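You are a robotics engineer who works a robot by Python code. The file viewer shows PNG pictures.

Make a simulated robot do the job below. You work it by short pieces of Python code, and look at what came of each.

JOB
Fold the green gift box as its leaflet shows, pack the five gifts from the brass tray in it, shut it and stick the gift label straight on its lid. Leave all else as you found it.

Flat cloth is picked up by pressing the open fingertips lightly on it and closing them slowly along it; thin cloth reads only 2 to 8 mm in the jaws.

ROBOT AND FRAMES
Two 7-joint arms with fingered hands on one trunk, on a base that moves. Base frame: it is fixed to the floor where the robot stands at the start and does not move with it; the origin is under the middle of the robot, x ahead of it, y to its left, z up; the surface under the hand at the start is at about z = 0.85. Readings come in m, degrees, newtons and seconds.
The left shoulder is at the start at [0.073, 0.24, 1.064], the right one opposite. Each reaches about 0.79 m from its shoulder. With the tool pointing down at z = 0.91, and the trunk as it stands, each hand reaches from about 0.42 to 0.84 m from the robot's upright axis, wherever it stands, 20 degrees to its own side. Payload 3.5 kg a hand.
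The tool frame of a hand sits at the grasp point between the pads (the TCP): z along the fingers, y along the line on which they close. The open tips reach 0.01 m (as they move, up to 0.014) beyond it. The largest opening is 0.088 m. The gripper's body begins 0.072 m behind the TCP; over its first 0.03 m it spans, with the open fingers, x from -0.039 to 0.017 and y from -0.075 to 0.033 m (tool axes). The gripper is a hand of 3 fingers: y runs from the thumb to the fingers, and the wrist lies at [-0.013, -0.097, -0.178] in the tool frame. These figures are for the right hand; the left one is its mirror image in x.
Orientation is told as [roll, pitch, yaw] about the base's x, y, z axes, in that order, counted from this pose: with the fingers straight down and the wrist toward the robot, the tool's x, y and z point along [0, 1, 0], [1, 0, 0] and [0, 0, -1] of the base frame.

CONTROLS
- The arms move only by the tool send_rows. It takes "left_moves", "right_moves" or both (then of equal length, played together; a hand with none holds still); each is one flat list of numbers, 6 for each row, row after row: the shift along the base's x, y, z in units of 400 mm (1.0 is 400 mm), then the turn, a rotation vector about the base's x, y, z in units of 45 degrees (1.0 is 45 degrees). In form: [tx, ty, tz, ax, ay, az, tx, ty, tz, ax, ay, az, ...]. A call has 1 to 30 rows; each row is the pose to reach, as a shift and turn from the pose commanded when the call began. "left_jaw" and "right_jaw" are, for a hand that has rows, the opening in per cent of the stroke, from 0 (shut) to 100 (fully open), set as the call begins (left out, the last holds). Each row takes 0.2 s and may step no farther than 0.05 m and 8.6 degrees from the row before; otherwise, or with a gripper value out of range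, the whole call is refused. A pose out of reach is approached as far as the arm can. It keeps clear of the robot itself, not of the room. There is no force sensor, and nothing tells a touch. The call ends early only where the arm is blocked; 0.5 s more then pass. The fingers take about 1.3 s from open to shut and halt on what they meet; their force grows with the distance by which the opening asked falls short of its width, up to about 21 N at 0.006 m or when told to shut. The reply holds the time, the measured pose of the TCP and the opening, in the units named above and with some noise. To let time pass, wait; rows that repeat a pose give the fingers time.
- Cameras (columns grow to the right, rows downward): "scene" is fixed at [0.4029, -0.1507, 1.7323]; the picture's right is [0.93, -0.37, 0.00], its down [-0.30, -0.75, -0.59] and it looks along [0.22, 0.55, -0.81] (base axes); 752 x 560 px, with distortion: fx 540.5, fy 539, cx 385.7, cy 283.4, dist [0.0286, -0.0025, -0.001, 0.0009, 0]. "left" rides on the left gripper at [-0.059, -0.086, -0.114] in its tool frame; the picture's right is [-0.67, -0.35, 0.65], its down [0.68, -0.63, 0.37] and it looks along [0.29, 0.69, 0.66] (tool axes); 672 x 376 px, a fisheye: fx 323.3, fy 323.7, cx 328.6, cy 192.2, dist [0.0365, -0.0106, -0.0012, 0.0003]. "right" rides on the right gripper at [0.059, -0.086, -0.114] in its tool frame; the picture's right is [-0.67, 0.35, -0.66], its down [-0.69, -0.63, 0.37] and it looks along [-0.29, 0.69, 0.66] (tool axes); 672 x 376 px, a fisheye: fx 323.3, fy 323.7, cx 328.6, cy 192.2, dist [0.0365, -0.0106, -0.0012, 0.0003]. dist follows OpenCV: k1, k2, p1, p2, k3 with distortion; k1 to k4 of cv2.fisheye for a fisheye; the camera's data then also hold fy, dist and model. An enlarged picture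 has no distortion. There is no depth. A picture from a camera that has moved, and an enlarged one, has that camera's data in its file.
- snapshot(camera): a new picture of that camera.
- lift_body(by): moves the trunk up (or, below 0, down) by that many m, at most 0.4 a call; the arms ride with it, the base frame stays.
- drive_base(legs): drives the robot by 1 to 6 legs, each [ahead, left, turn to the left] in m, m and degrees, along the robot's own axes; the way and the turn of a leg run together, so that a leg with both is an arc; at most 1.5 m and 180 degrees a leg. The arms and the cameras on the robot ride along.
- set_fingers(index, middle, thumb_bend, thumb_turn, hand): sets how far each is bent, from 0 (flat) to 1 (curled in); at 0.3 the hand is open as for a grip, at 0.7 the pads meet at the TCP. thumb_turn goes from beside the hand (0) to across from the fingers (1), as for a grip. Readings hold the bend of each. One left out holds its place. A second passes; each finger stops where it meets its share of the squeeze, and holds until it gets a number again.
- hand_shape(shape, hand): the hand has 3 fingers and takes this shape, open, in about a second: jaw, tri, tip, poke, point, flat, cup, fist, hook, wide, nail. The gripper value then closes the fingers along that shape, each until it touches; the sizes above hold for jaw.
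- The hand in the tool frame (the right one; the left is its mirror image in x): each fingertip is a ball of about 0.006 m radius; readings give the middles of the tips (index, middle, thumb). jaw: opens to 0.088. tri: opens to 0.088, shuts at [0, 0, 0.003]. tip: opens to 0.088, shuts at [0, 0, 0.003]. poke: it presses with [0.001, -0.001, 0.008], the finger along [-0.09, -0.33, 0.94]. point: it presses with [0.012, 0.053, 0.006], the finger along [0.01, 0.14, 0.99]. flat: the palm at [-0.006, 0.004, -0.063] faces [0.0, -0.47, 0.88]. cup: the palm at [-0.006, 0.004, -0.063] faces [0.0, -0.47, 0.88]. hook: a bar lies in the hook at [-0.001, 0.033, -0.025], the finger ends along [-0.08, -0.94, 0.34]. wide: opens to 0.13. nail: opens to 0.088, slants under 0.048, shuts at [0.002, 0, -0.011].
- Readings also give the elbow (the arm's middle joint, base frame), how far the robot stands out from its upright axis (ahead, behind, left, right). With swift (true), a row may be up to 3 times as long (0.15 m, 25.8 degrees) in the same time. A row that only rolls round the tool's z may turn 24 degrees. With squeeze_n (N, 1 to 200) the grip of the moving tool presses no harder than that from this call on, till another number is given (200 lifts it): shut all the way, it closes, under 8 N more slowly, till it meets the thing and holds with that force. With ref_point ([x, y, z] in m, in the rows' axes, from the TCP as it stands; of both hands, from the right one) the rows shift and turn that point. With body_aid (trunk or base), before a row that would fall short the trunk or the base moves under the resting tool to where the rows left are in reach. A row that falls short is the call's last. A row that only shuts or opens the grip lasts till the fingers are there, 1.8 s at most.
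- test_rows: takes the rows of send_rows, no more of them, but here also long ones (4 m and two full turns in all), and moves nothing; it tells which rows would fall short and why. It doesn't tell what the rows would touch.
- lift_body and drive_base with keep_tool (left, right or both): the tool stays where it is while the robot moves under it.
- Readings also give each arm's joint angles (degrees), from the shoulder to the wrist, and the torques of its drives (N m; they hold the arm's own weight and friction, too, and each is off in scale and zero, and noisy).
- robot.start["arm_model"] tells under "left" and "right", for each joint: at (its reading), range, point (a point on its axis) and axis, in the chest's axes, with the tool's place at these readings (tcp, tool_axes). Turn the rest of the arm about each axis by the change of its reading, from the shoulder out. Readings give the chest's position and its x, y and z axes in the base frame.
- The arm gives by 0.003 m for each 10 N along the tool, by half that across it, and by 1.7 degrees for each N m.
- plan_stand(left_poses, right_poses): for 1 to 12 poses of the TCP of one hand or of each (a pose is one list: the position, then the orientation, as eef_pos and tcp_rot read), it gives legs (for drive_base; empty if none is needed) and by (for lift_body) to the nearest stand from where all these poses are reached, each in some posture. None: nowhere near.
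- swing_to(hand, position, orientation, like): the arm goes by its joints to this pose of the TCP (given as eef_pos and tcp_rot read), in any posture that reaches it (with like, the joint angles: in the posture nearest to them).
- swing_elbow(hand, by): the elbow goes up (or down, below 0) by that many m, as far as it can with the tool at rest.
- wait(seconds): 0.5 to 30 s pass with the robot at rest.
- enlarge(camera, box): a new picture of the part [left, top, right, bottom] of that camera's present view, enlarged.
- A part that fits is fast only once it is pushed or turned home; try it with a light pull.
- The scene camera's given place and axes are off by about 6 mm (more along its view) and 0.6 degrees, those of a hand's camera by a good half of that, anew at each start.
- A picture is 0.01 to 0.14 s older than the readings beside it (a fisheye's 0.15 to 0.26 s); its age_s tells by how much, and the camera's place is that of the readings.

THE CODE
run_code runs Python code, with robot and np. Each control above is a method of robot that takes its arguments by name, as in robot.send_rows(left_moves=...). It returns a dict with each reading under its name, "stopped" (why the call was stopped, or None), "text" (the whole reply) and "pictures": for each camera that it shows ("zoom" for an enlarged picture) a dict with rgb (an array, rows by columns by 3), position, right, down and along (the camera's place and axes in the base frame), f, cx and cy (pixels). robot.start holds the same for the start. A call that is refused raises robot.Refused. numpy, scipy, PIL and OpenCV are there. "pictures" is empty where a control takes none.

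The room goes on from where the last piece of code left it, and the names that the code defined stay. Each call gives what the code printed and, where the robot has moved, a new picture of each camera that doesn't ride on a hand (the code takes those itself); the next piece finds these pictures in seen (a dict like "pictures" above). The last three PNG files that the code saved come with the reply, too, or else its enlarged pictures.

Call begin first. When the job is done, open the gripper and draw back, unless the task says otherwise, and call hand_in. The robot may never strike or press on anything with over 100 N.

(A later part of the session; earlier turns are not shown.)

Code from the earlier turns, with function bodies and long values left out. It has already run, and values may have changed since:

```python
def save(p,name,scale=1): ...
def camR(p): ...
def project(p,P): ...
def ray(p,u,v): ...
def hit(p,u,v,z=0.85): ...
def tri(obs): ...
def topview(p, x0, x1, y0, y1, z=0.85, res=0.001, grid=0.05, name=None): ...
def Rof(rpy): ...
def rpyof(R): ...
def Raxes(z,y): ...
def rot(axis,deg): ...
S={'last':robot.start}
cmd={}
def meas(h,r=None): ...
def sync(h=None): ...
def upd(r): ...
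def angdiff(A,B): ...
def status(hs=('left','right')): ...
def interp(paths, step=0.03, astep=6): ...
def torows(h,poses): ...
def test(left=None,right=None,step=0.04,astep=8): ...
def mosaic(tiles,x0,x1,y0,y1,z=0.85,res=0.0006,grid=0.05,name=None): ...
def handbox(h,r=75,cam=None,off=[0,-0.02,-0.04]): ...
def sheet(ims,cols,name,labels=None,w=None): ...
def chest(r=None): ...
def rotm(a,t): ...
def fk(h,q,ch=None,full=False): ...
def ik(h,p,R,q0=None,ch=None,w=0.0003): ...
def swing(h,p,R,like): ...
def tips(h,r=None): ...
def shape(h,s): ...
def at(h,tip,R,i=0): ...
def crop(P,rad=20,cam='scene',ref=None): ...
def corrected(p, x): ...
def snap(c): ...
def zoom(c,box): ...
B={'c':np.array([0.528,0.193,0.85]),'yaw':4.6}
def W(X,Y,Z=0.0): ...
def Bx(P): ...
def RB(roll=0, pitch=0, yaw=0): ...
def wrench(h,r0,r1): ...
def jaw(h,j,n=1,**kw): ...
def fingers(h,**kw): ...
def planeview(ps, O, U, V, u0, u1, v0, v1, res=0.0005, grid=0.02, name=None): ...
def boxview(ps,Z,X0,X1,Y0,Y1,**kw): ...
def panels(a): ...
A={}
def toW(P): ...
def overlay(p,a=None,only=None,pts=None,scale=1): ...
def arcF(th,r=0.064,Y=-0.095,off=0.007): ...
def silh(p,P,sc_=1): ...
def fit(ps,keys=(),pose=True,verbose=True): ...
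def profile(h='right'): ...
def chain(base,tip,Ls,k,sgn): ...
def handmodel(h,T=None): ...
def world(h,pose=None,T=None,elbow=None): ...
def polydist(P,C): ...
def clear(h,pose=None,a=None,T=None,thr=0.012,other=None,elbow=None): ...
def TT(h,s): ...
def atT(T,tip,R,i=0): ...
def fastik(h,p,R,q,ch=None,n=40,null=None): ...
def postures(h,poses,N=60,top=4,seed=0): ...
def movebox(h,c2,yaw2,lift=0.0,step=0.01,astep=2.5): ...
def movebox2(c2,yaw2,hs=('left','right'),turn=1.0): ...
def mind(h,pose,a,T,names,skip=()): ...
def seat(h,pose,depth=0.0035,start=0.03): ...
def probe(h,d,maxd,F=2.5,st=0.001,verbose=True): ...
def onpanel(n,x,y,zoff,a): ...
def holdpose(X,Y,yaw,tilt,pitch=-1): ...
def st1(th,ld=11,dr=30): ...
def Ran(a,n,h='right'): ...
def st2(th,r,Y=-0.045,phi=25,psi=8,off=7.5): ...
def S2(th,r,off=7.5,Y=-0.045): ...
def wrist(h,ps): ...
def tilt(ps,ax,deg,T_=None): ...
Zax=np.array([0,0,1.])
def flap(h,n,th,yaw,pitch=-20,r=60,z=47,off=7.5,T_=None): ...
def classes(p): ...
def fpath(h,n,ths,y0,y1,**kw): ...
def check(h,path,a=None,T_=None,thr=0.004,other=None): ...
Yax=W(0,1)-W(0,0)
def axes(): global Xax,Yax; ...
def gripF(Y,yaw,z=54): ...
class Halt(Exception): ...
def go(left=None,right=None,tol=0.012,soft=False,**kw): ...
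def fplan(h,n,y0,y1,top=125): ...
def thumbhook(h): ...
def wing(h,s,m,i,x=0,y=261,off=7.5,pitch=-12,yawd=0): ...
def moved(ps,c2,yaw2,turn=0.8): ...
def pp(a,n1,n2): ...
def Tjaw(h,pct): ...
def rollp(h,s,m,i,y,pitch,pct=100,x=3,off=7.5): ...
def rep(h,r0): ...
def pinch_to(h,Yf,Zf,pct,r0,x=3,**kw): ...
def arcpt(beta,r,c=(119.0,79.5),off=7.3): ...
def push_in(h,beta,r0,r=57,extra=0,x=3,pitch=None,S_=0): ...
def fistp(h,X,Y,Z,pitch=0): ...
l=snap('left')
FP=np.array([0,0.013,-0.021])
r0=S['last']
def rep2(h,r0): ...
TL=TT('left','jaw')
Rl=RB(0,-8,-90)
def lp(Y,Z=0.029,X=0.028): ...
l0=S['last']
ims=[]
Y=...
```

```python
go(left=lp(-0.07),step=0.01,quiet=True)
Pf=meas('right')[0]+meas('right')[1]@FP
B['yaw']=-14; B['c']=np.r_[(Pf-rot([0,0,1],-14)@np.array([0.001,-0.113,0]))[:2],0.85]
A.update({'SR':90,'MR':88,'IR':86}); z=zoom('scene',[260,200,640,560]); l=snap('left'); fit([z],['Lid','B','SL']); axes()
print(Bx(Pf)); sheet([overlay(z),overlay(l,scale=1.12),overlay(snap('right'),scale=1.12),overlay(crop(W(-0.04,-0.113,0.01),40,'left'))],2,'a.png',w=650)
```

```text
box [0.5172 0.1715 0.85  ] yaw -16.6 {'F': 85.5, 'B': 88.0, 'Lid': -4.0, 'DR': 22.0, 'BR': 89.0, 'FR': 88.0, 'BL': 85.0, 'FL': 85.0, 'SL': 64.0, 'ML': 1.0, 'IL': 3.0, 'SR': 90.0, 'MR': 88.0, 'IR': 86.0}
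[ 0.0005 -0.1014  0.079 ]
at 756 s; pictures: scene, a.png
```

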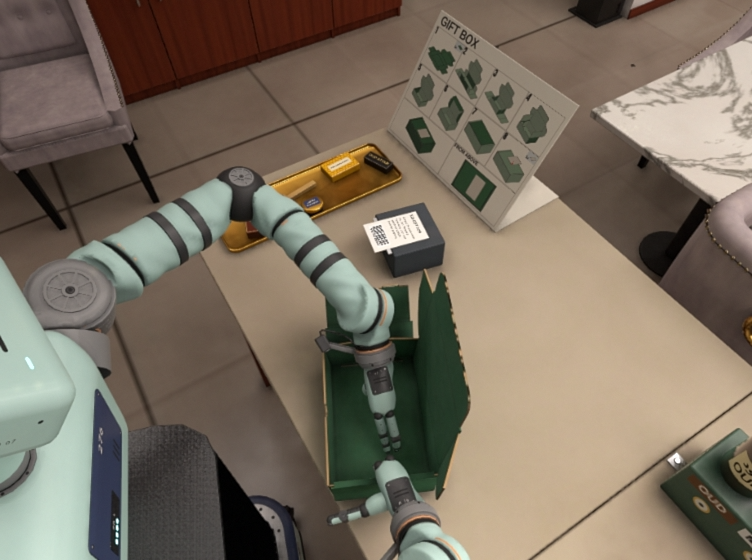

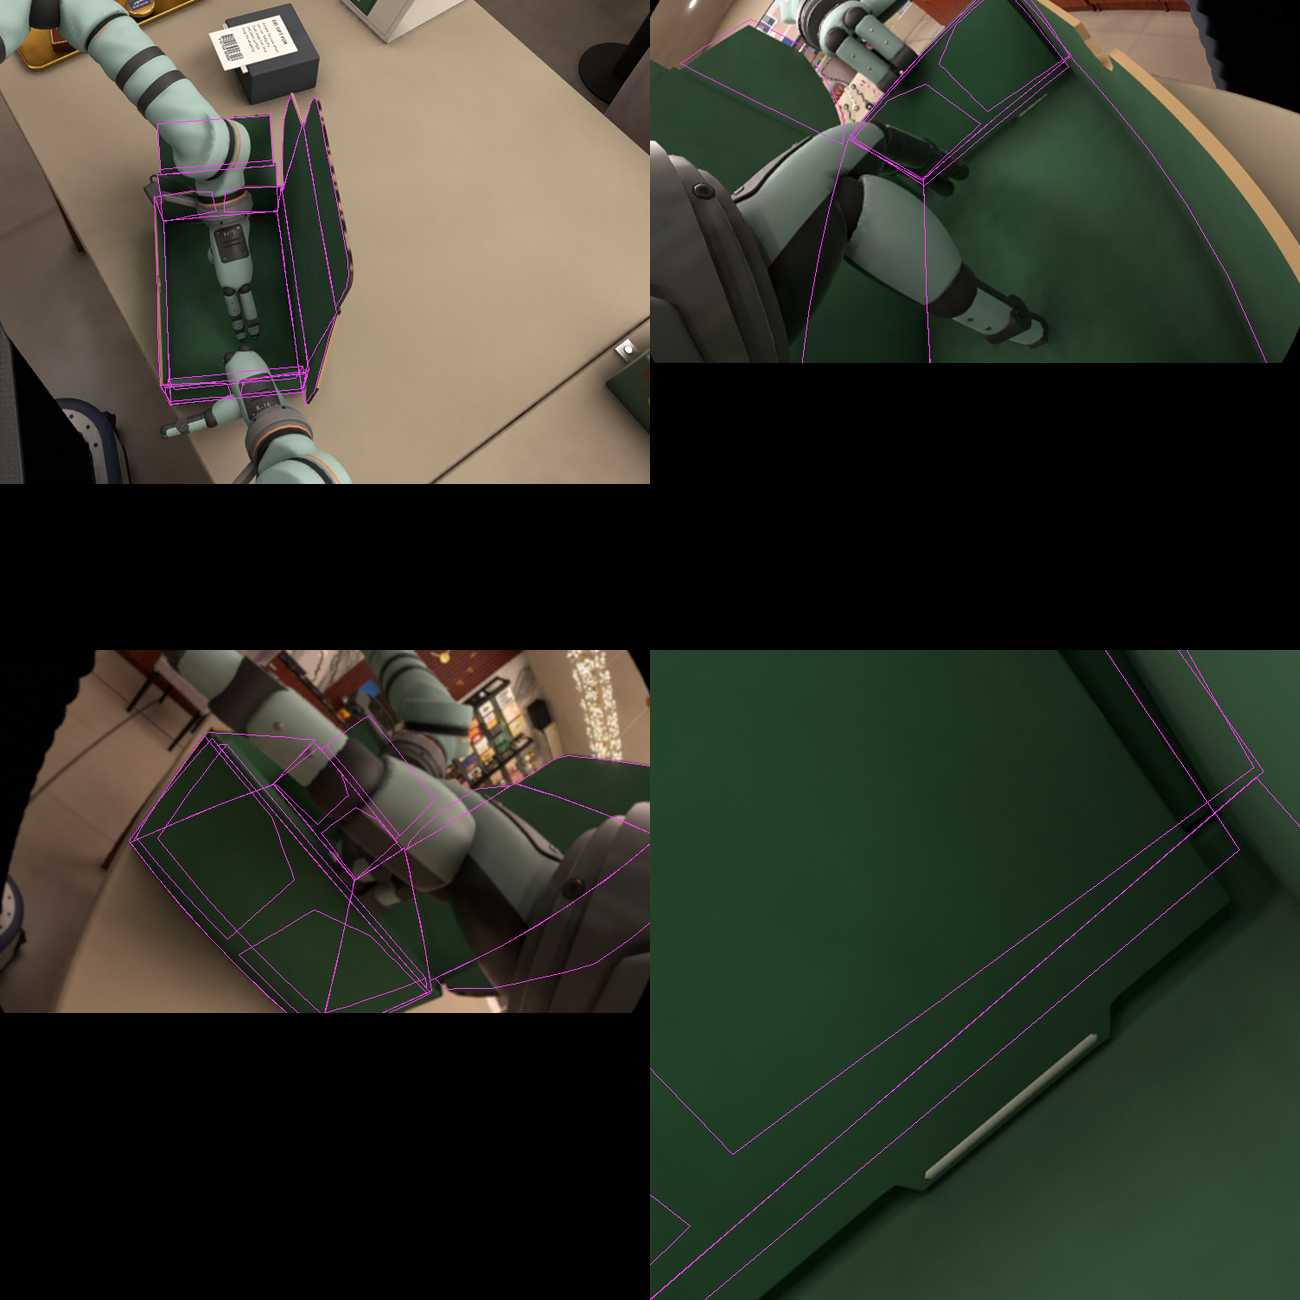

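```python
hp=holdpose(0.0,0.035,-84,0,pitch=-1.5)
print(test(left=[(hp[0]+Zax*0.015,hp[1]),hp]))
go(left=[(hp[0]+Zax*0.02,hp[1]),(hp[0]+Zax*0.008,hp[1])],quiet=True); l0=S['last']
go(left=(hp[0]-Zax*0.006,hp[1])); print(wrench('left',l0,S['last']))
go(right=(cmd['right'][0]+Zax*0.03,cmd['right'][1]),step=0.006,tol=0.02)
go(right=(W(0.003,-0.13,0.13),RB(0,0,90)))
shape('right','jaw')
l=snap('left'); r_=snap('right'); z=zoom('scene',[260,200,640,560]); fit([z,l,r_],['Lid']); axes()
pl,pr,psn=crop(W(0.0,-0.09,0.05),95,'left',l),crop(W(-0.06,-0.10,0.06),50,'right',r_),crop(W(-0.06,-0.10,0.06),28)
sheet([overlay(pl),overlay(pr),overlay(psn)],3,'a.png',w=600)
```

```text
every row is in reach
left fingertips at the last pose, as now bent (base frame): [[0.512, 0.157, 0.86], [0.526, 0.154, 0.859], [0.535, 0.254, 0.858]]
left pos [0.5274 0.2031 0.8612] rpy [   0.    -1.8 -100.4] err mm [ 0.2 -1.9  6.7] deg 0.3 w 0.0799 q [ 77  60 -77 100 128 -56 -37] el [0.41 0.54 1.11]
[ 1.4691  1.2357 18.394 ]
right pos [0.4894 0.0697 0.9295] rpy [  0.  -24.   85.5] err mm [-0.9  0.5 -0.6] deg 0.0 w 0.076 q [ 56  51 -45 108 124 -58 -30] el [ 0.29 -0.3   1.02]
right pos [0.4823 0.0454 0.9788] rpy [ 0.   0.2 73.2] err mm [-0.8 -0.6 -1.2] deg 0.3 w 0.076 q [ 80  59 -58 116 114 -70  12] el [ 0.32 -0.3   1.13]
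box [0.5147 0.169  0.85  ] yaw -16.6 {'F': 85.5, 'B': 88.0, 'Lid': -5.0, 'DR': 22.0, 'BR': 89.0, 'FR': 88.0, 'BL': 85.0, 'FL': 85.0, 'SL': 64.0, 'ML': 1.0, 'IL': 3.0, 'SR': 90.0, 'MR': 88.0, 'IR': 86.0}
at 767 s; pictures: scene, a.png
```

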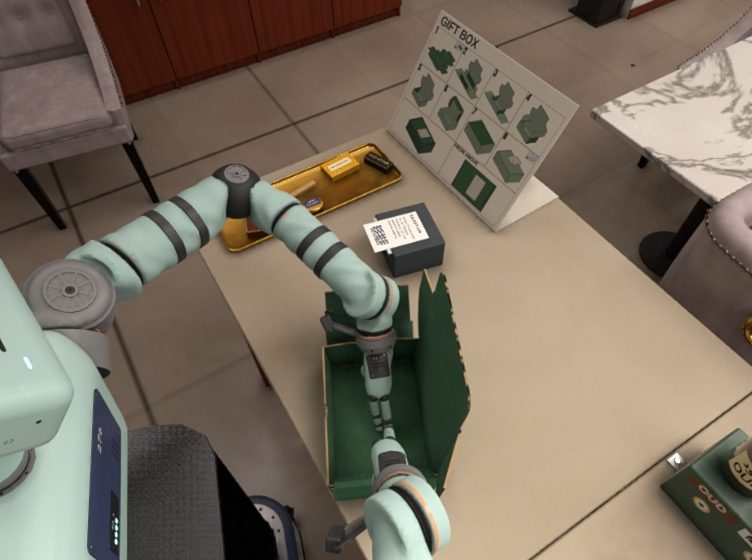

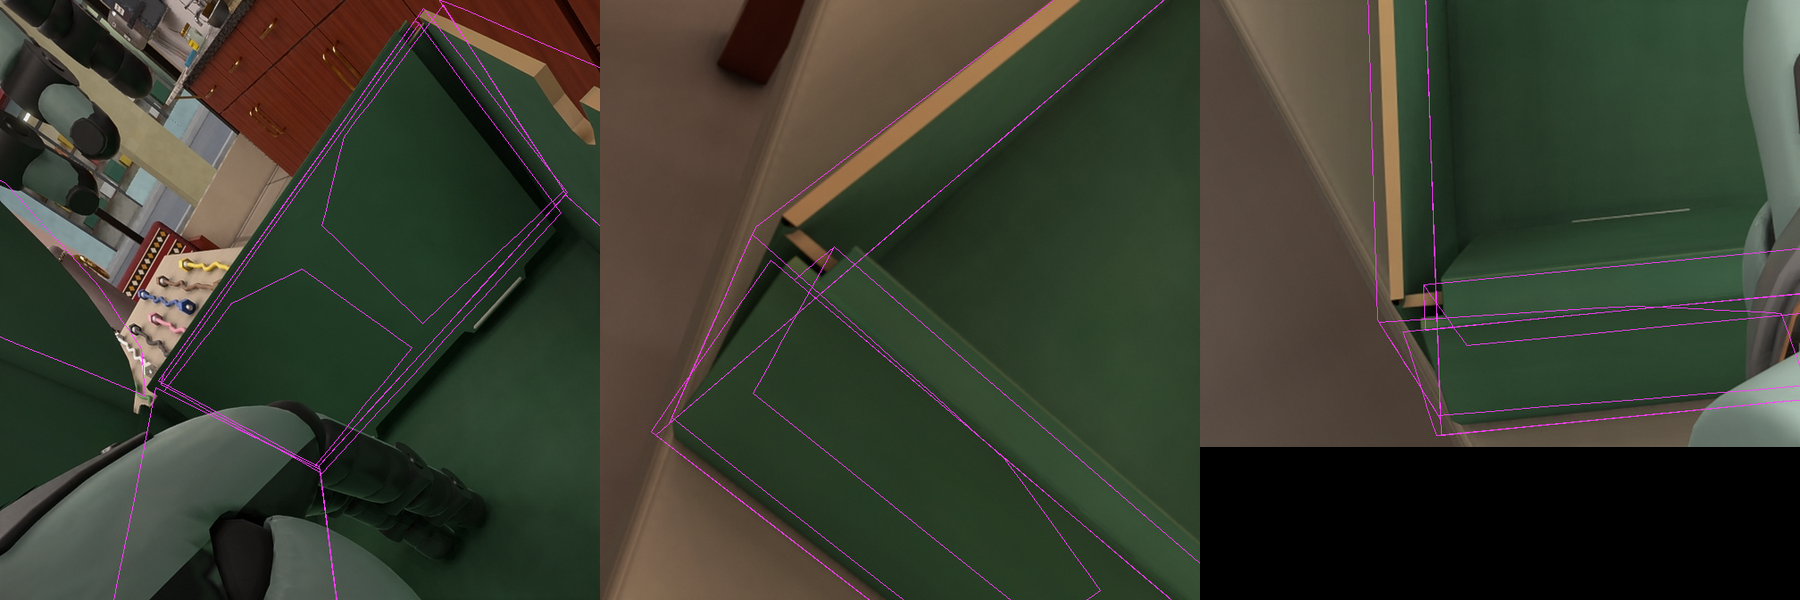

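```python
B['c']=np.array([0.5175,0.1715,0.85]); axes()
def fp(h,Yf,Zf,pitch=27,x=0):
    sg=1 if h=='left' else -1; Tj=Tjaw(h,100); Rr=RB(0,pitch,-sg*90); return (W(x/1000,sg*Yf/1000,Zf/1000)-Rr@((Tj[0]+Tj[1])/2),Rr)
print(clear('right',fp('right',70,30,18),dict(A,MR=68,IR=90),thr=0.01,other=world('left')))
go(right=[fp('right',65,110,10),fp('right',70,30,18),fp('right',80,24,25)],step=0.015); r0=S['last']; ims=[]
for Yf in (88,93,97,100,102.5,104.5,106.5,108,109.5):
    go(right=fp('right',Yf,22),step=0.003,quiet=True); rep('right',r0); ims.append(crop(W(-0.04,-0.113,0.005),25,'left',l))
    if wrench('right',r0,S['last'])@Yax>9: break
sheet(ims[-8:],4,'a.png',w=400)
```

```text
other idx1/idx2:38
right pos [0.4787 0.0529 0.898 ] rpy [ 0.  25.  73.3] err mm [-1.4 -0.3  0.2] deg 0.2 w 0.088 q [ 89  44 -77 105 112 -86  25] el [ 0.38 -0.23  1.13]
F [ 0.4  0.2 -0.4] err [-1.   0.3 -0.9] w 0.088 [[-87.6, 21.8], [-87.3, 21.3], [-176.2, 68.4]]
F [ 0.5  0.6 -0.4] err [-1.4 -0.1 -0.9] w 0.088 [[-93.2, 21.8], [-92.8, 21.3], [-181.7, 68.4]]
F [0.5 0.7 0.3] err [-1.3  0.5 -2.3] w 0.088 [[-96.6, 20.4], [-96.3, 19.9], [-185.2, 67.0]]
F [0.4 0.4 0.2] err [-1.5  0.2 -0.5] w 0.088 [[-99.9, 22.2], [-99.5, 21.7], [-188.4, 68.8]]
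F [ 0.5  2.4 -0.4] err [-1.3 -0.8  0. ] w 0.088 [[-103.3, 22.7], [-102.8, 21.6], [-191.8, 69.3]]
F [-0.   4.3  1.1] err [-0.6  1.7 -1.6] w 0.087 [[-102.7, 21.1], [-102.2, 20.1], [-191.3, 67.7]]
F [-0.7  7.3  0.6] err [-0.2  2.1  0.4] w 0.0874 [[-104.2, 23.2], [-103.7, 22.1], [-192.9, 69.6]]
F [ 0.4  7.8 -0.9] err [-0.1  1.8  1.1] w 0.0875 [[-105.9, 23.9], [-105.4, 22.8], [-194.6, 70.3]]
F [ 0.7  9.1 -0. ] err [-0.   2.8  0.8] w 0.0871 [[-108.6, 24.5], [-106.4, 23.5], [-195.2, 70.0]]
at 780 s; pictures: scene, a.png
```

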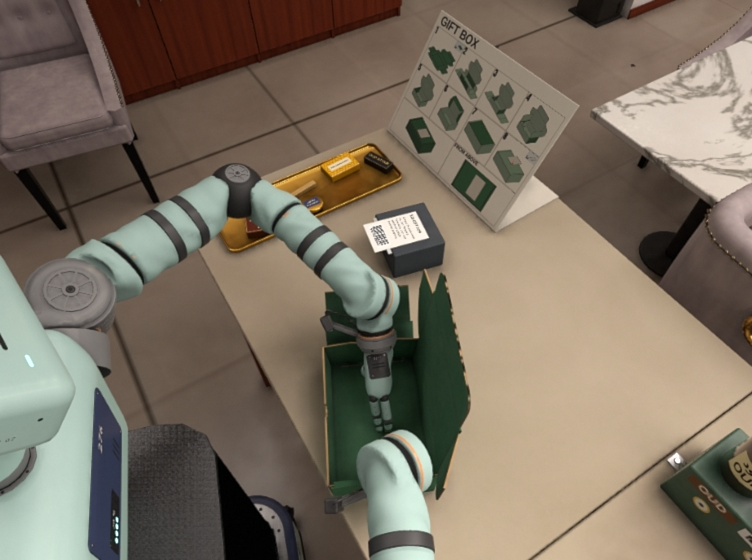

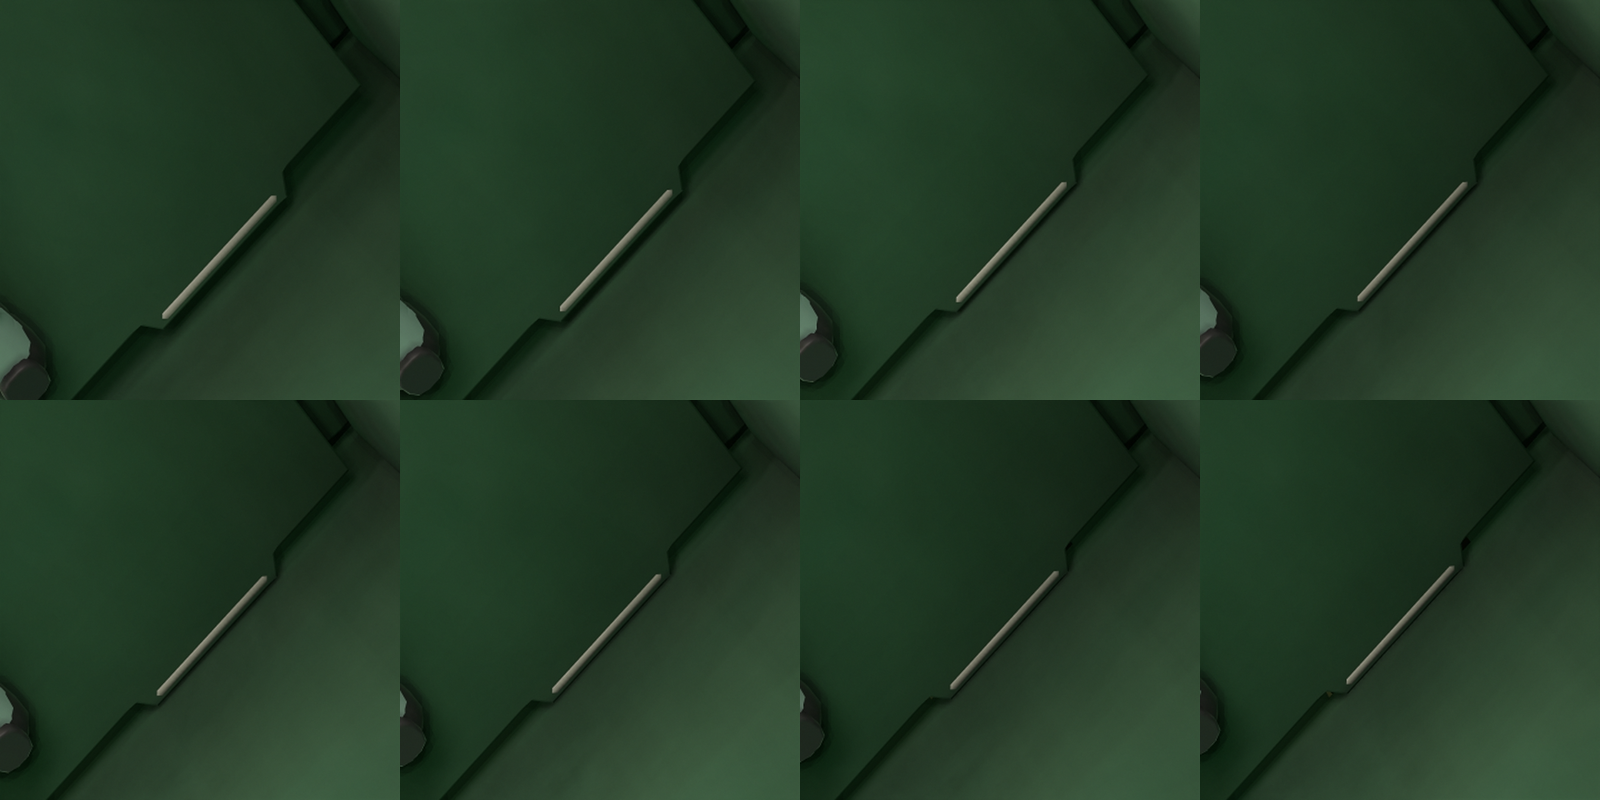

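```python
go(left=(cmd['left'][0]-Zax*0.002,cmd['left'][1]),quiet=True,tol=0.02); print(wrench('left',l0,S['last']))
ims=[]
for Yf in (110.5,111.5,112.5,113.5,114.5,115.5):
    go(right=fp('right',Yf,22),step=0.003,quiet=True); rep('right',r0); ims.append(crop(W(-0.04,-0.113,0.005),25,'left',l))
    if wrench('right',r0,S['last'])@Yax>15: break
sheet(ims[-8:],3,'a.png',w=450)
```

```text
[ 2.0969  1.6495 23.9041]
F [1.1 8.4 0.5] err [-0.9  2.3  1.1] w 0.0881 [[-105.2, 24.3], [-107.3, 22.3], [-196.9, 70.1]]
F [1.2 8.7 0.8] err [-0.5  3.5  1.2] w 0.0881 [[-105.0, 24.4], [-107.3, 23.2], [-196.7, 70.2]]
F [ 0.7  9.2 -0.4] err [-0.1  2.5 -0.1] w 0.0881 [[-108.3, 22.3], [-110.1, 22.3], [-198.5, 68.9]]
F [0.4 9.4 0.1] err [-0.8  2.1 -1.4] w 0.0878 [[-110.0, 21.0], [-111.7, 21.0], [-200.1, 67.6]]
F [-0.2 10.   0.2] err [-0.4  2.5 -1.2] w 0.0882 [[-109.0, 21.3], [-112.2, 21.2], [-200.6, 67.8]]
F [-0.3 10.1  0.2] err [1.4 2.5 0.7] w 0.0882 [[-109.5, 23.2], [-112.7, 23.1], [-201.1, 69.7]]
at 788 s; pictures: scene, a.png
```

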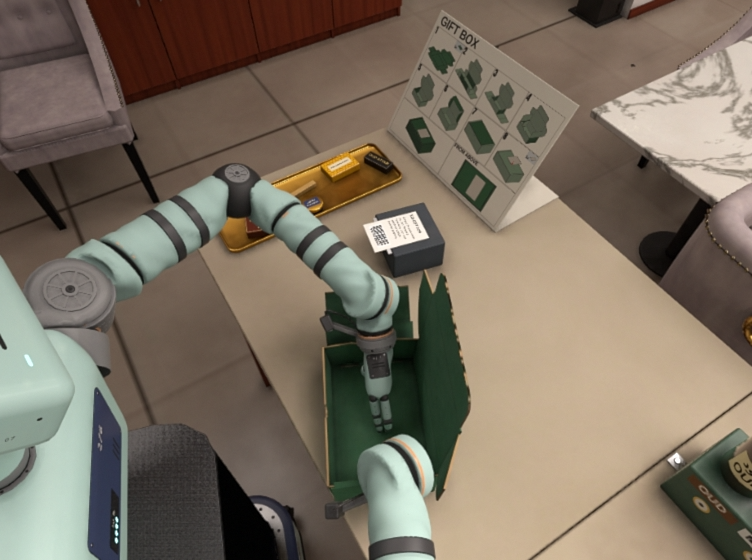

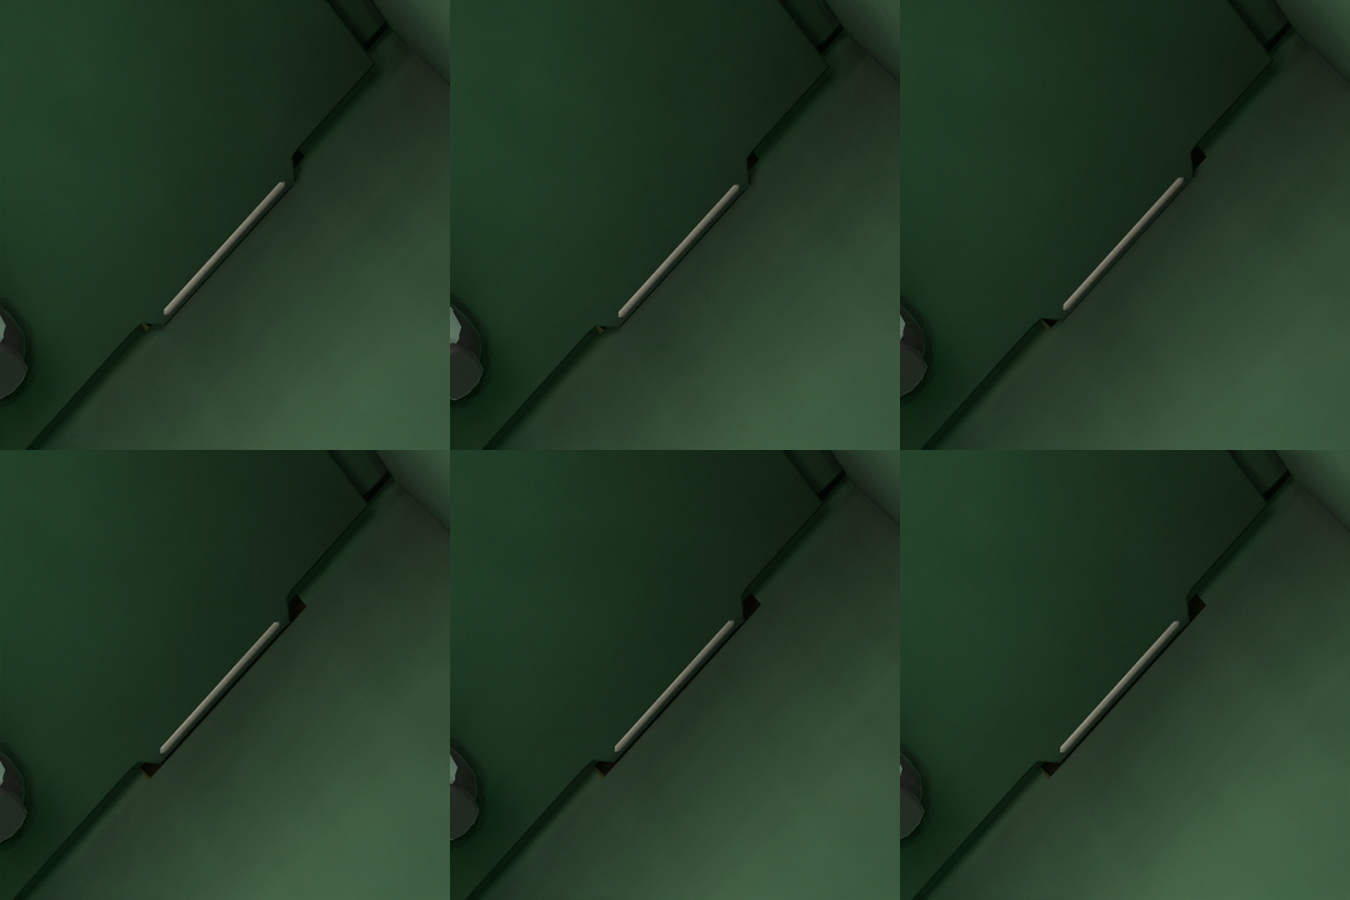

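```python
ims=[]
for Yf in (116.5,117.5,118.5,119.5):
    go(right=fp('right',Yf,22),step=0.003,quiet=True); rep('right',r0); ims.append(crop(W(-0.04,-0.113,0.005),25,'left',l))
    if wrench('right',r0,S['last'])@Yax>15: break
ims+=[crop(W(0.0,-0.09,0.05),95,'left',l),crop(W(-0.06,-0.10,0.06),28)]
sheet(ims[-8:],3,'a.png',w=450)
```

```text
F [ 1.1 11.2 -1.7] err [-0.7  4.   0.9] w 0.0882 [[-109.7, 23.4], [-111.5, 22.7], [-201.3, 69.9]]
F [ 1.1 11.3 -0.2] err [-0.5  4.7  1. ] w 0.0882 [[-110.8, 24.4], [-113.1, 23.7], [-201.5, 70.0]]
F [ 0.9 11.7 -0.2] err [-1.6  3.4  0.3] w 0.0878 [[-113.8, 23.5], [-115.7, 23.0], [-204.1, 69.3]]
F [ 2.2 11.3  0.3] err [-1.5  2.2  0.1] w 0.0877 [[-115.8, 23.3], [-117.7, 22.9], [-206.2, 69.0]]
at 794 s; pictures: scene, a.png
```

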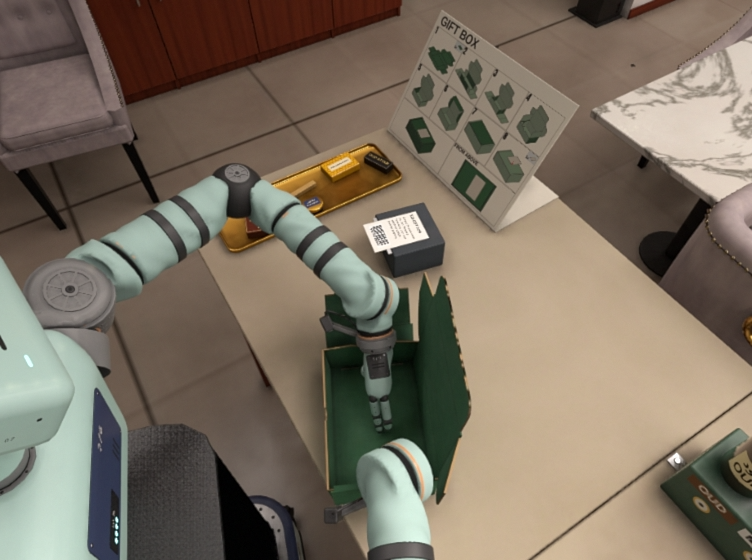

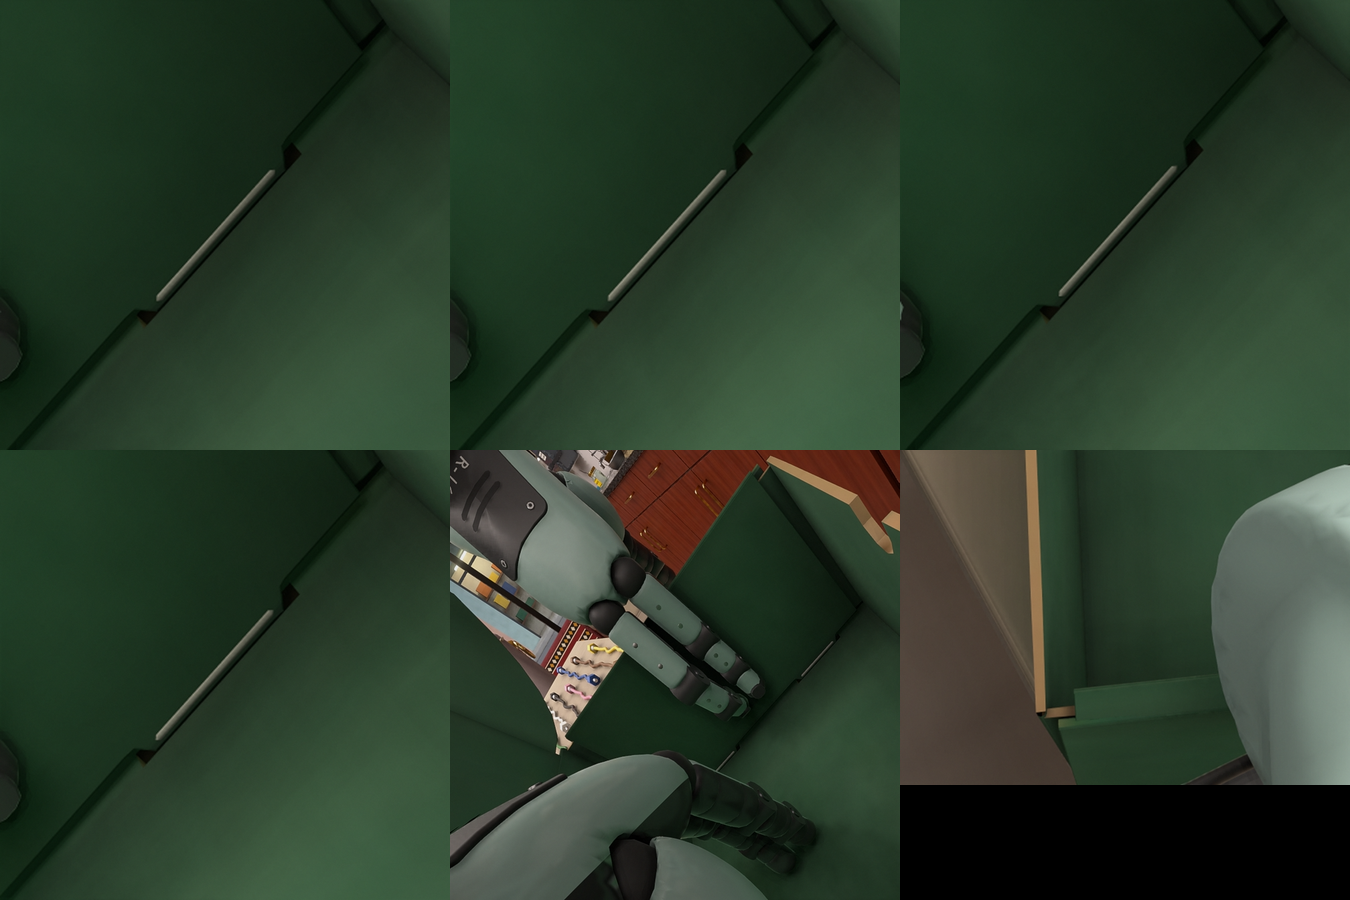

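```python
ims=[]
for Yf in (110,102,85):
    go(right=fp('right',Yf,24),step=0.004,quiet=True); rep('right',r0); ims.append(crop(W(-0.04,-0.113,0.005),25,'left',l))
sheet(ims,3,'a.png',w=500)
```

```text
F [-0.2  0.6  0.3] err [-1.9  0.3 -1.8] w 0.0857 [[-111.4, 23.2], [-116.6, 22.9], [-198.4, 69.6]]
F [ 0.4 -0.1 -0.1] err [-1.8 -1.3 -0.5] w 0.087 [[-104.3, 23.8], [-104.6, 22.7], [-192.0, 70.9]]
F [-0.1 -0.6  0.4] err [-1.1 -0.5  0.5] w 0.087 [[-86.4, 24.8], [-86.6, 23.7], [-174.0, 71.9]]
at 800 s; pictures: scene, a.png
```

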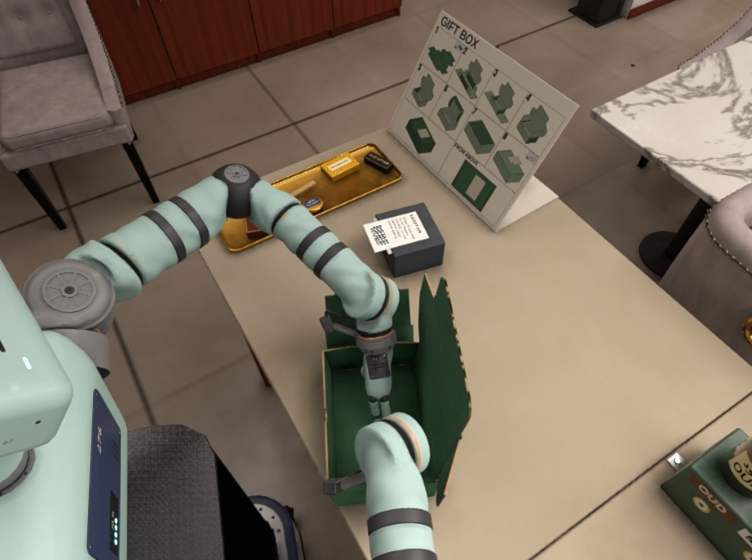

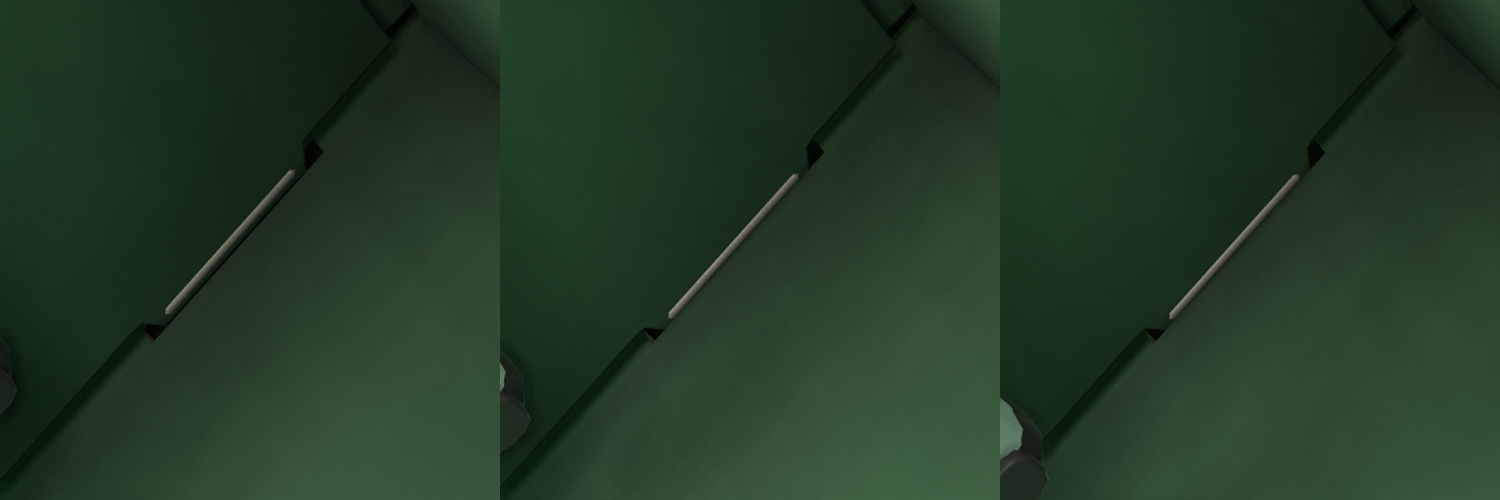

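```python
pz=ims[2]; k=672/500
a1,a2=hit(pz,325*k,152*k,0.8527),hit(pz,157*k,342*k,0.8527); print(Bx(a1),Bx(a2))
d=(Bx(a1)+Bx(a2))/2-np.array([-0.041,-0.112,0]); print(d); B['c']=W(d[0]*0.5,d[1],0); axes()
go(right=[fp('right',75,60,20),fp('right',80,125,5)],step=0.02,quiet=True)
def makefist(h):
    shape(h,'fist'); fingers(h,thumb_bend=0.3,thumb_turn=0.0); upd(robot.wait(seconds=2.5)); print(S['last'][h+'_fingertips'])
makefist('right')
go(right=[fistp('right',0.0,-0.114,0.105,-14),fistp('right',0.0,-0.114,0.087,-14)]); go(right=fistp('right',0.0,-0.114,0.085,-14),quiet=True); r0=S['last']
ims=[]
for k in range(14):
    go(right=(cmd['right'][0]-Zax*0.0015,cmd['right'][1]),quiet=True,tol=0.025); f=rep2('right',r0)
    if f>4: ims.append(crop(W(-0.04,-0.113,0.005),25,'left',l))
    if f>30: break
sheet(ims[-8:],4,'a.png',w=400)
```

```text
[-0.0546 -0.1198  0.0027] [-0.0233 -0.1188  0.0027]
[ 0.0021 -0.0073  0.0027]
[[0.005, -0.0053, -0.0492], [-0.0077, -0.0059, -0.0493], [0.0912, -0.0236, -0.0679]]
right pos [0.4813 0.0484 0.9125] rpy [  0.1 -14.2  73.6] err mm [-0.5  0.7 -1. ] deg 0.3 w 0.0752 q [ 60  58 -54 116 103 -51  -6] el [ 0.29 -0.32  1.06]
F [ 0.2  0.5 -0.2] err [-0.2 -0.7 -0.3] face [   0.  -114.8   83.2]
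F [ 0.5  2.  -1.4] err [-0.8  2.1  1.1] face [  -1.4 -112.3   83.1]
F [ 0.2  0.3 -0.4] err [-0.9  0.4 -0.6] face [  -1.  -113.9   79.9]
F [0.2 0.8 1.3] err [0.3 1.2 0.1] face [  -0.  -112.8   79.1]
F [-0.1 -0.   3.2] err [0.5 1.7 1.1] face [   0.  -112.3   78.6]
F [0.7 2.2 5.6] err [0.5 1.3 2. ] face [   0.1 -112.7   78. ]
F [0.6 2.1 8.1] err [0.5 1.2 3.4] face [   0.1 -112.9   78. ]
F [ 0.4  1.1 13.7] err [0.6 1.4 4.8] face [   0.1 -112.7   77.9]
F [ 2.   4.6 14. ] err [0.6 1.3 6.3] face [   0.1 -112.8   77.9]
F [ 1.9  4.9 16.1] err [0.5 1.  7.7] face [   0.1 -113.1   77.8]
F [ 1.8  4.2 18.9] err [ 1.   0.7 10. ] face [   0.6 -113.2   78.6]
F [ 3.2  7.  22.2] err [-0.1  0.9 10.5] face [  -0.6 -113.4   77.6]
F [ 4.9  5.9 24.3] err [-0.2  1.  11.7] face [  -0.7 -113.4   77.3]
F [ 3.1  6.8 27.1] err [-0.2  0.9 13. ] face [  -0.7 -113.5   77.1]
at 822 s; pictures: scene, a.png
```

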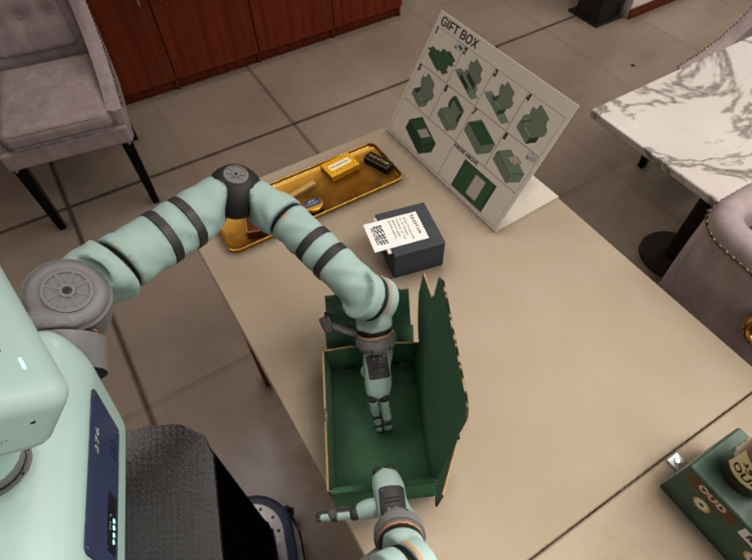

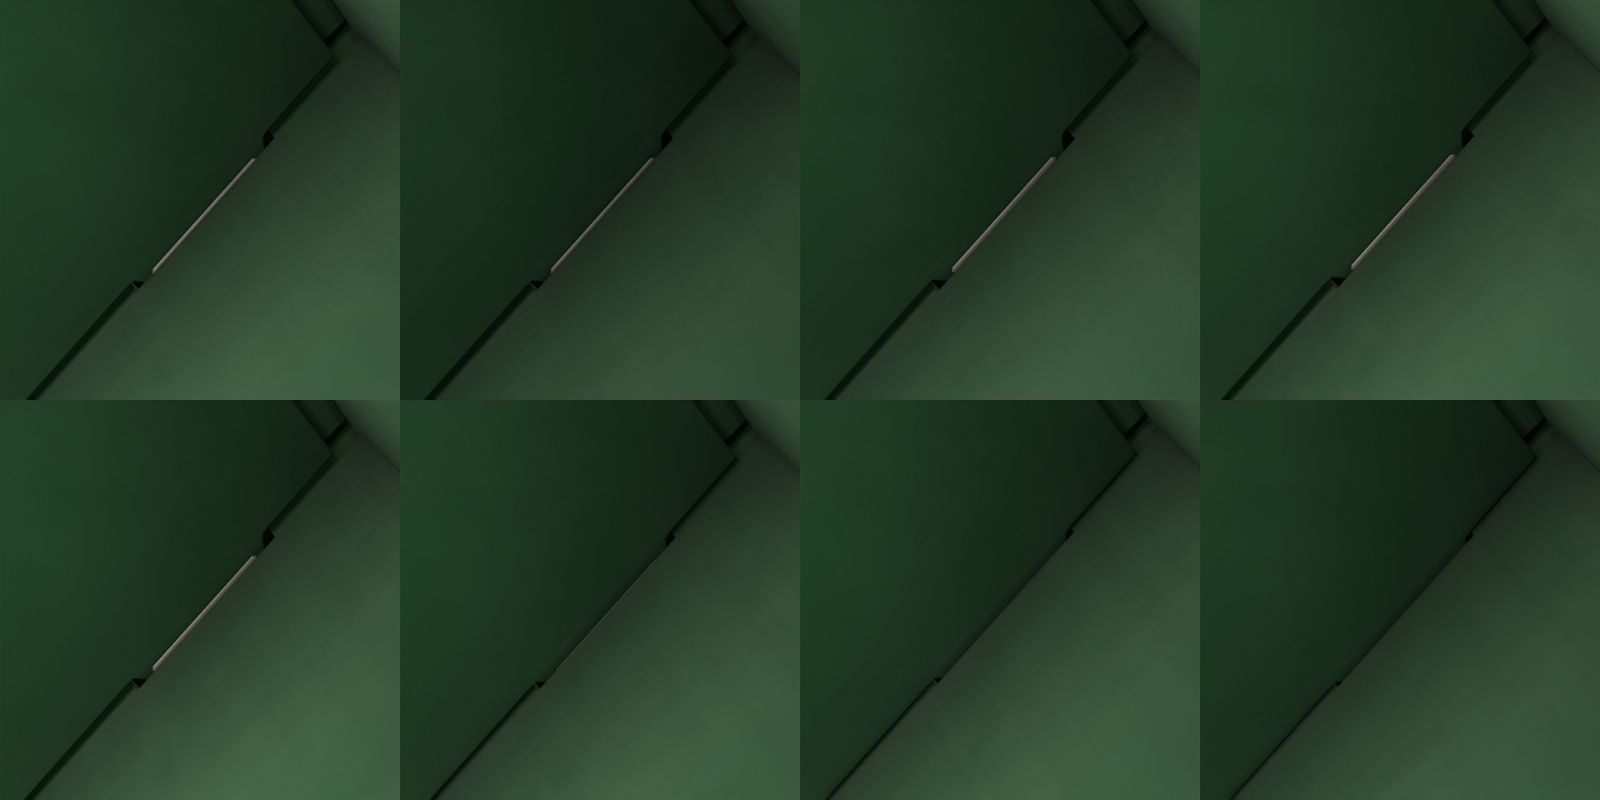

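```python
go(right=(cmd['right'][0]+Zax*0.04,cmd['right'][1]),step=0.006,tol=0.025,quiet=True)
go(right=(W(-0.02,-0.24,0.14),RB(0,0,80)),quiet=True)
i0=crop(W(-0.04,-0.113,0.005),25,'left',l)
go(left=[(cmd['left'][0]+Zax*0.05,cmd['left'][1]),(W(0.01,0.03,0.10),RB(0,0,-55))],tol=0.02)
l=snap('left')
A.update({'SR':90,'MR':90,'IR':90,'FR':90,'BR':90}); z=zoom('scene',[260,200,640,560]); fit([z],['Lid','SL']); axes()
sheet([i0,crop(W(0.0,-0.113,0.02),90,'left',l),overlay(z)],3,'a.png',w=600)
```

```text
left pos [0.5331 0.1905 0.9518] rpy [ -0.2  -0.1 -71.5] err mm [-1.4  0.4  1.8] deg 0.2 w 0.0841 q [ 95  67 -86 115 106 -46  14] el [0.4  0.54 1.19]
box [0.5139 0.1642 0.85  ] yaw -16.7 {'F': 85.5, 'B': 88.0, 'Lid': -3.5, 'DR': 22.0, 'BR': 90.0, 'FR': 90.0, 'BL': 85.0, 'FL': 85.0, 'SL': 64.0, 'ML': 1.0, 'IL': 3.0, 'SR': 90.0, 'MR': 90.0, 'IR': 90.0}
at 831 s; pictures: scene, a.png
```

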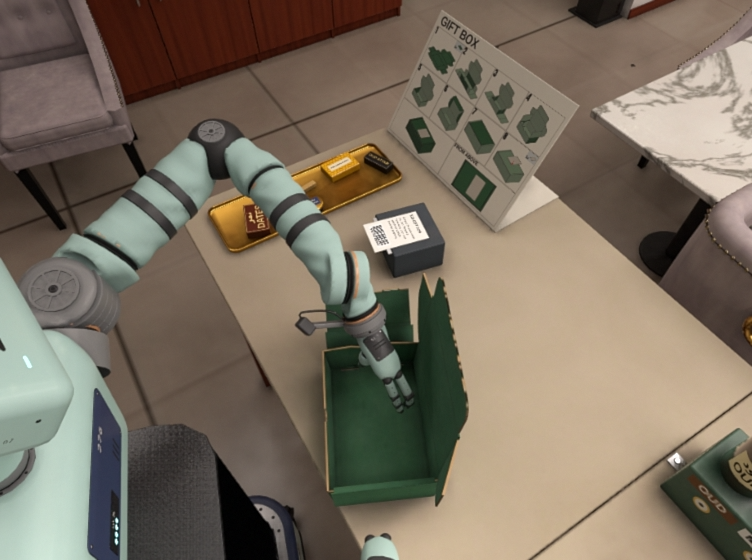

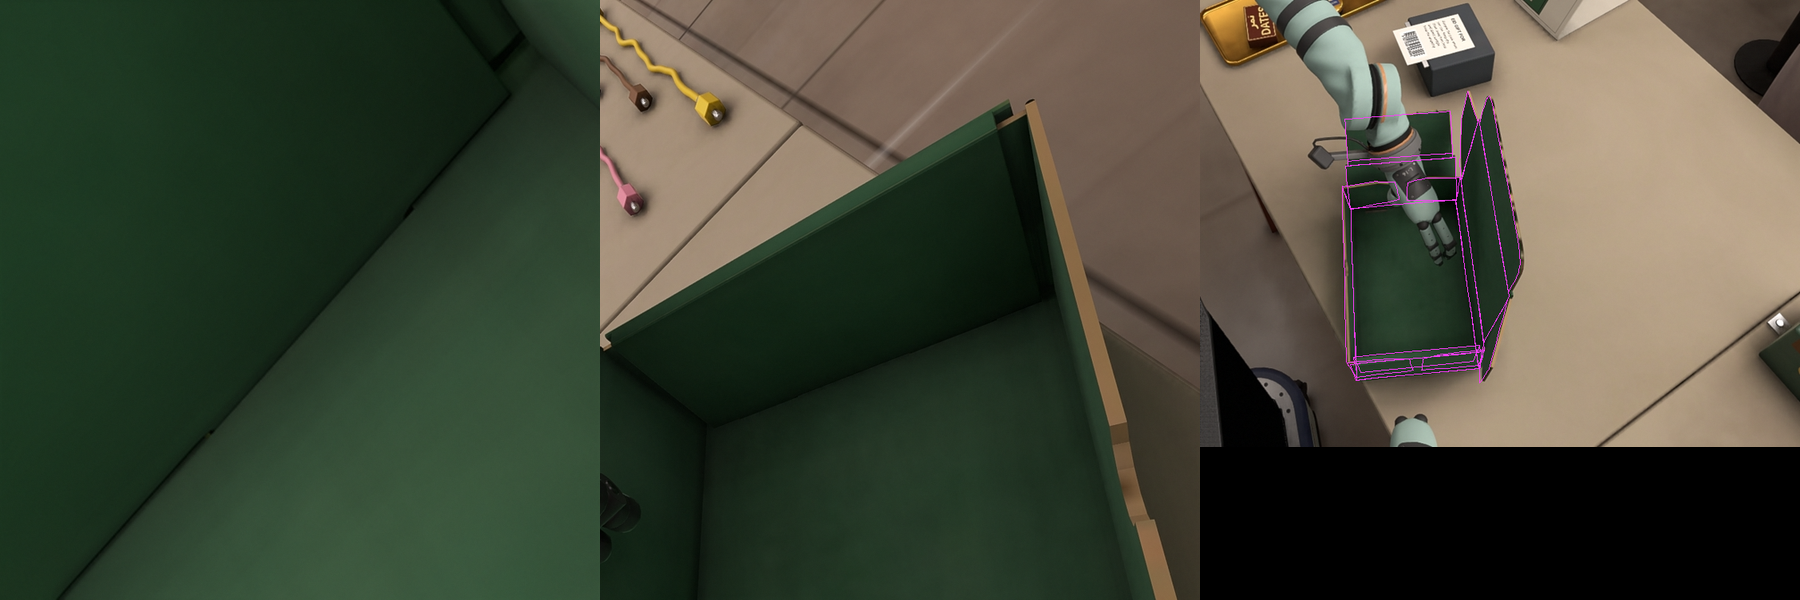

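```python
go(left=(W(-0.04,0.05,0.13),RB(0,0,-25)),quiet=True)
shape('right','jaw'); go(left=[cmd['left']],right=[cmd['right']],left_jaw=45,right_jaw=45,quiet=True)
r=upd(robot.drive_base(legs=[[-0.07,0,0],[0,0,10]],keep_tool='both')); sync(); print(r['robot x, y, heading']); status()
gl=gripF(0.07,-12); gr=gripF(-0.07,28); tgt=((0.51,0.19),8)
print(clear('right',gr,T=TT('right','shut'),other=world('left',gl,TT('left','shut'))))
def dry(h,g): 
    m=moved(g,*tgt,0.65); t=test(**{h:[(g[0]+Zax*0.07,g[1]),g,m,(m[0]+Zax*0.07,m[1])]}); print(t.split('\n')[0]); return t.startswith('every')
if dry('left',gl) and dry('right',gr):
    go(left=[(gl[0]+Zax*0.06,gl[1]),gl],right=[(gr[0]+Zax*0.07,gr[1]),gr])
    go(left=[cmd['left']]*2,right=[cmd['right']]*2,left_jaw=0,right_jaw=0,quiet=True)
    movebox2(*tgt,turn=0.65)
    go(left=[cmd['left']],right=[cmd['right']],left_jaw=45,right_jaw=45,quiet=True)
    go(left=(cmd['left'][0]+Zax*0.14,cmd['left'][1]),right=(cmd['right'][0]+Zax*0.07,cmd['right'][1]),quiet=True)
    go(right=(np.array([0.45,-0.04,1.0]),Rof([0,0,65])),left=(np.array([0.38,0.47,1.06]),Rof([0,-15,-55])))
    z=zoom('scene',[240,200,620,560]); fit([z],['Lid','SL']); axes(); overlay(z).save('a.png')
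```

```text
[-0.0141, 0.1576, 4.1]
left pos [0.4884 0.2256 0.9796] rpy [  0.1   0.  -41.3] err mm [0. 0. 0.] deg 0.0 w 0.0391 q [103  56 -87 110  90 -54  54] el [0.29 0.55 1.22]
right pos [ 0.4276 -0.0605  0.9896] rpy [ 0.2 -0.2 63.4] err mm [0. 0. 0.] deg 0.0 w 0.0392 q [ 60  95 -47 123 124 -59  -2] el [ 0.19 -0.35  1.18]
F/idx3:-4 F/th3:-1 F/mid3:2 F/idx2:5 F/th2:7
every row is in reach
every row is in reach
left pos [0.4539 0.256  0.905 ] rpy [  0.   0. -29.] err mm [-1.4  1.1  0.2] deg 0.3 w 0.0391 q [ 94  57 -91 120  68 -60  83] el [0.29 0.57 1.18]
right pos [0.4134 0.1217 0.9043] rpy [-0.2  0.3 11.3] err mm [-1.6  0.9 -0.5] deg 0.4 w 0.0392 q [  82   50  -77  131   76 -105  127] el [ 0.35 -0.19  1.12]
left pos [0.4178 0.2474 0.9052] rpy [  0.2  -0.2 -12.7] err mm [-1.  -0.5  0.4] deg 0.3 w 0.0 q [ 97  53 -93 129  68 -81 117] el [0.3  0.55 1.18]
right pos [0.4387 0.1082 0.9053] rpy [-0.3  0.  27.4] err mm [ 0.4 -1.   0.5] deg 0.3 w 0.0002 q [ 78  57 -72 128  70 -85  95] el [ 0.33 -0.23  1.11]
left pos [0.3791 0.4709 1.0573] rpy [  0.2 -15.3 -55.2] err mm [-0.9  0.9 -2.7] deg 0.4 w 0.039 q [ 86 113 -77 123 157 -47 -39] el [0.04 0.69 1.24]
right pos [ 0.4498 -0.0388  1.0012] rpy [-0.1 -0.3 65.1] err mm [-0.2  1.2  1.2] deg 0.3 w 0.038 q [ 68  88 -52 118 125 -63   0] el [ 0.22 -0.34  1.17]
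box [0.5075 0.187  0.85  ] yaw 7.7 {'F': 85.5, 'B': 88.0, 'Lid': -3.5, 'DR': 22.0, 'BR': 90.0, 'FR': 90.0, 'BL': 85.0, 'FL': 85.0, 'SL': 64.0, 'ML': 1.0, 'IL': 3.0, 'SR': 90.0, 'MR': 90.0, 'IR': 90.0}
at 851 s; pictures: scene, a.png
```

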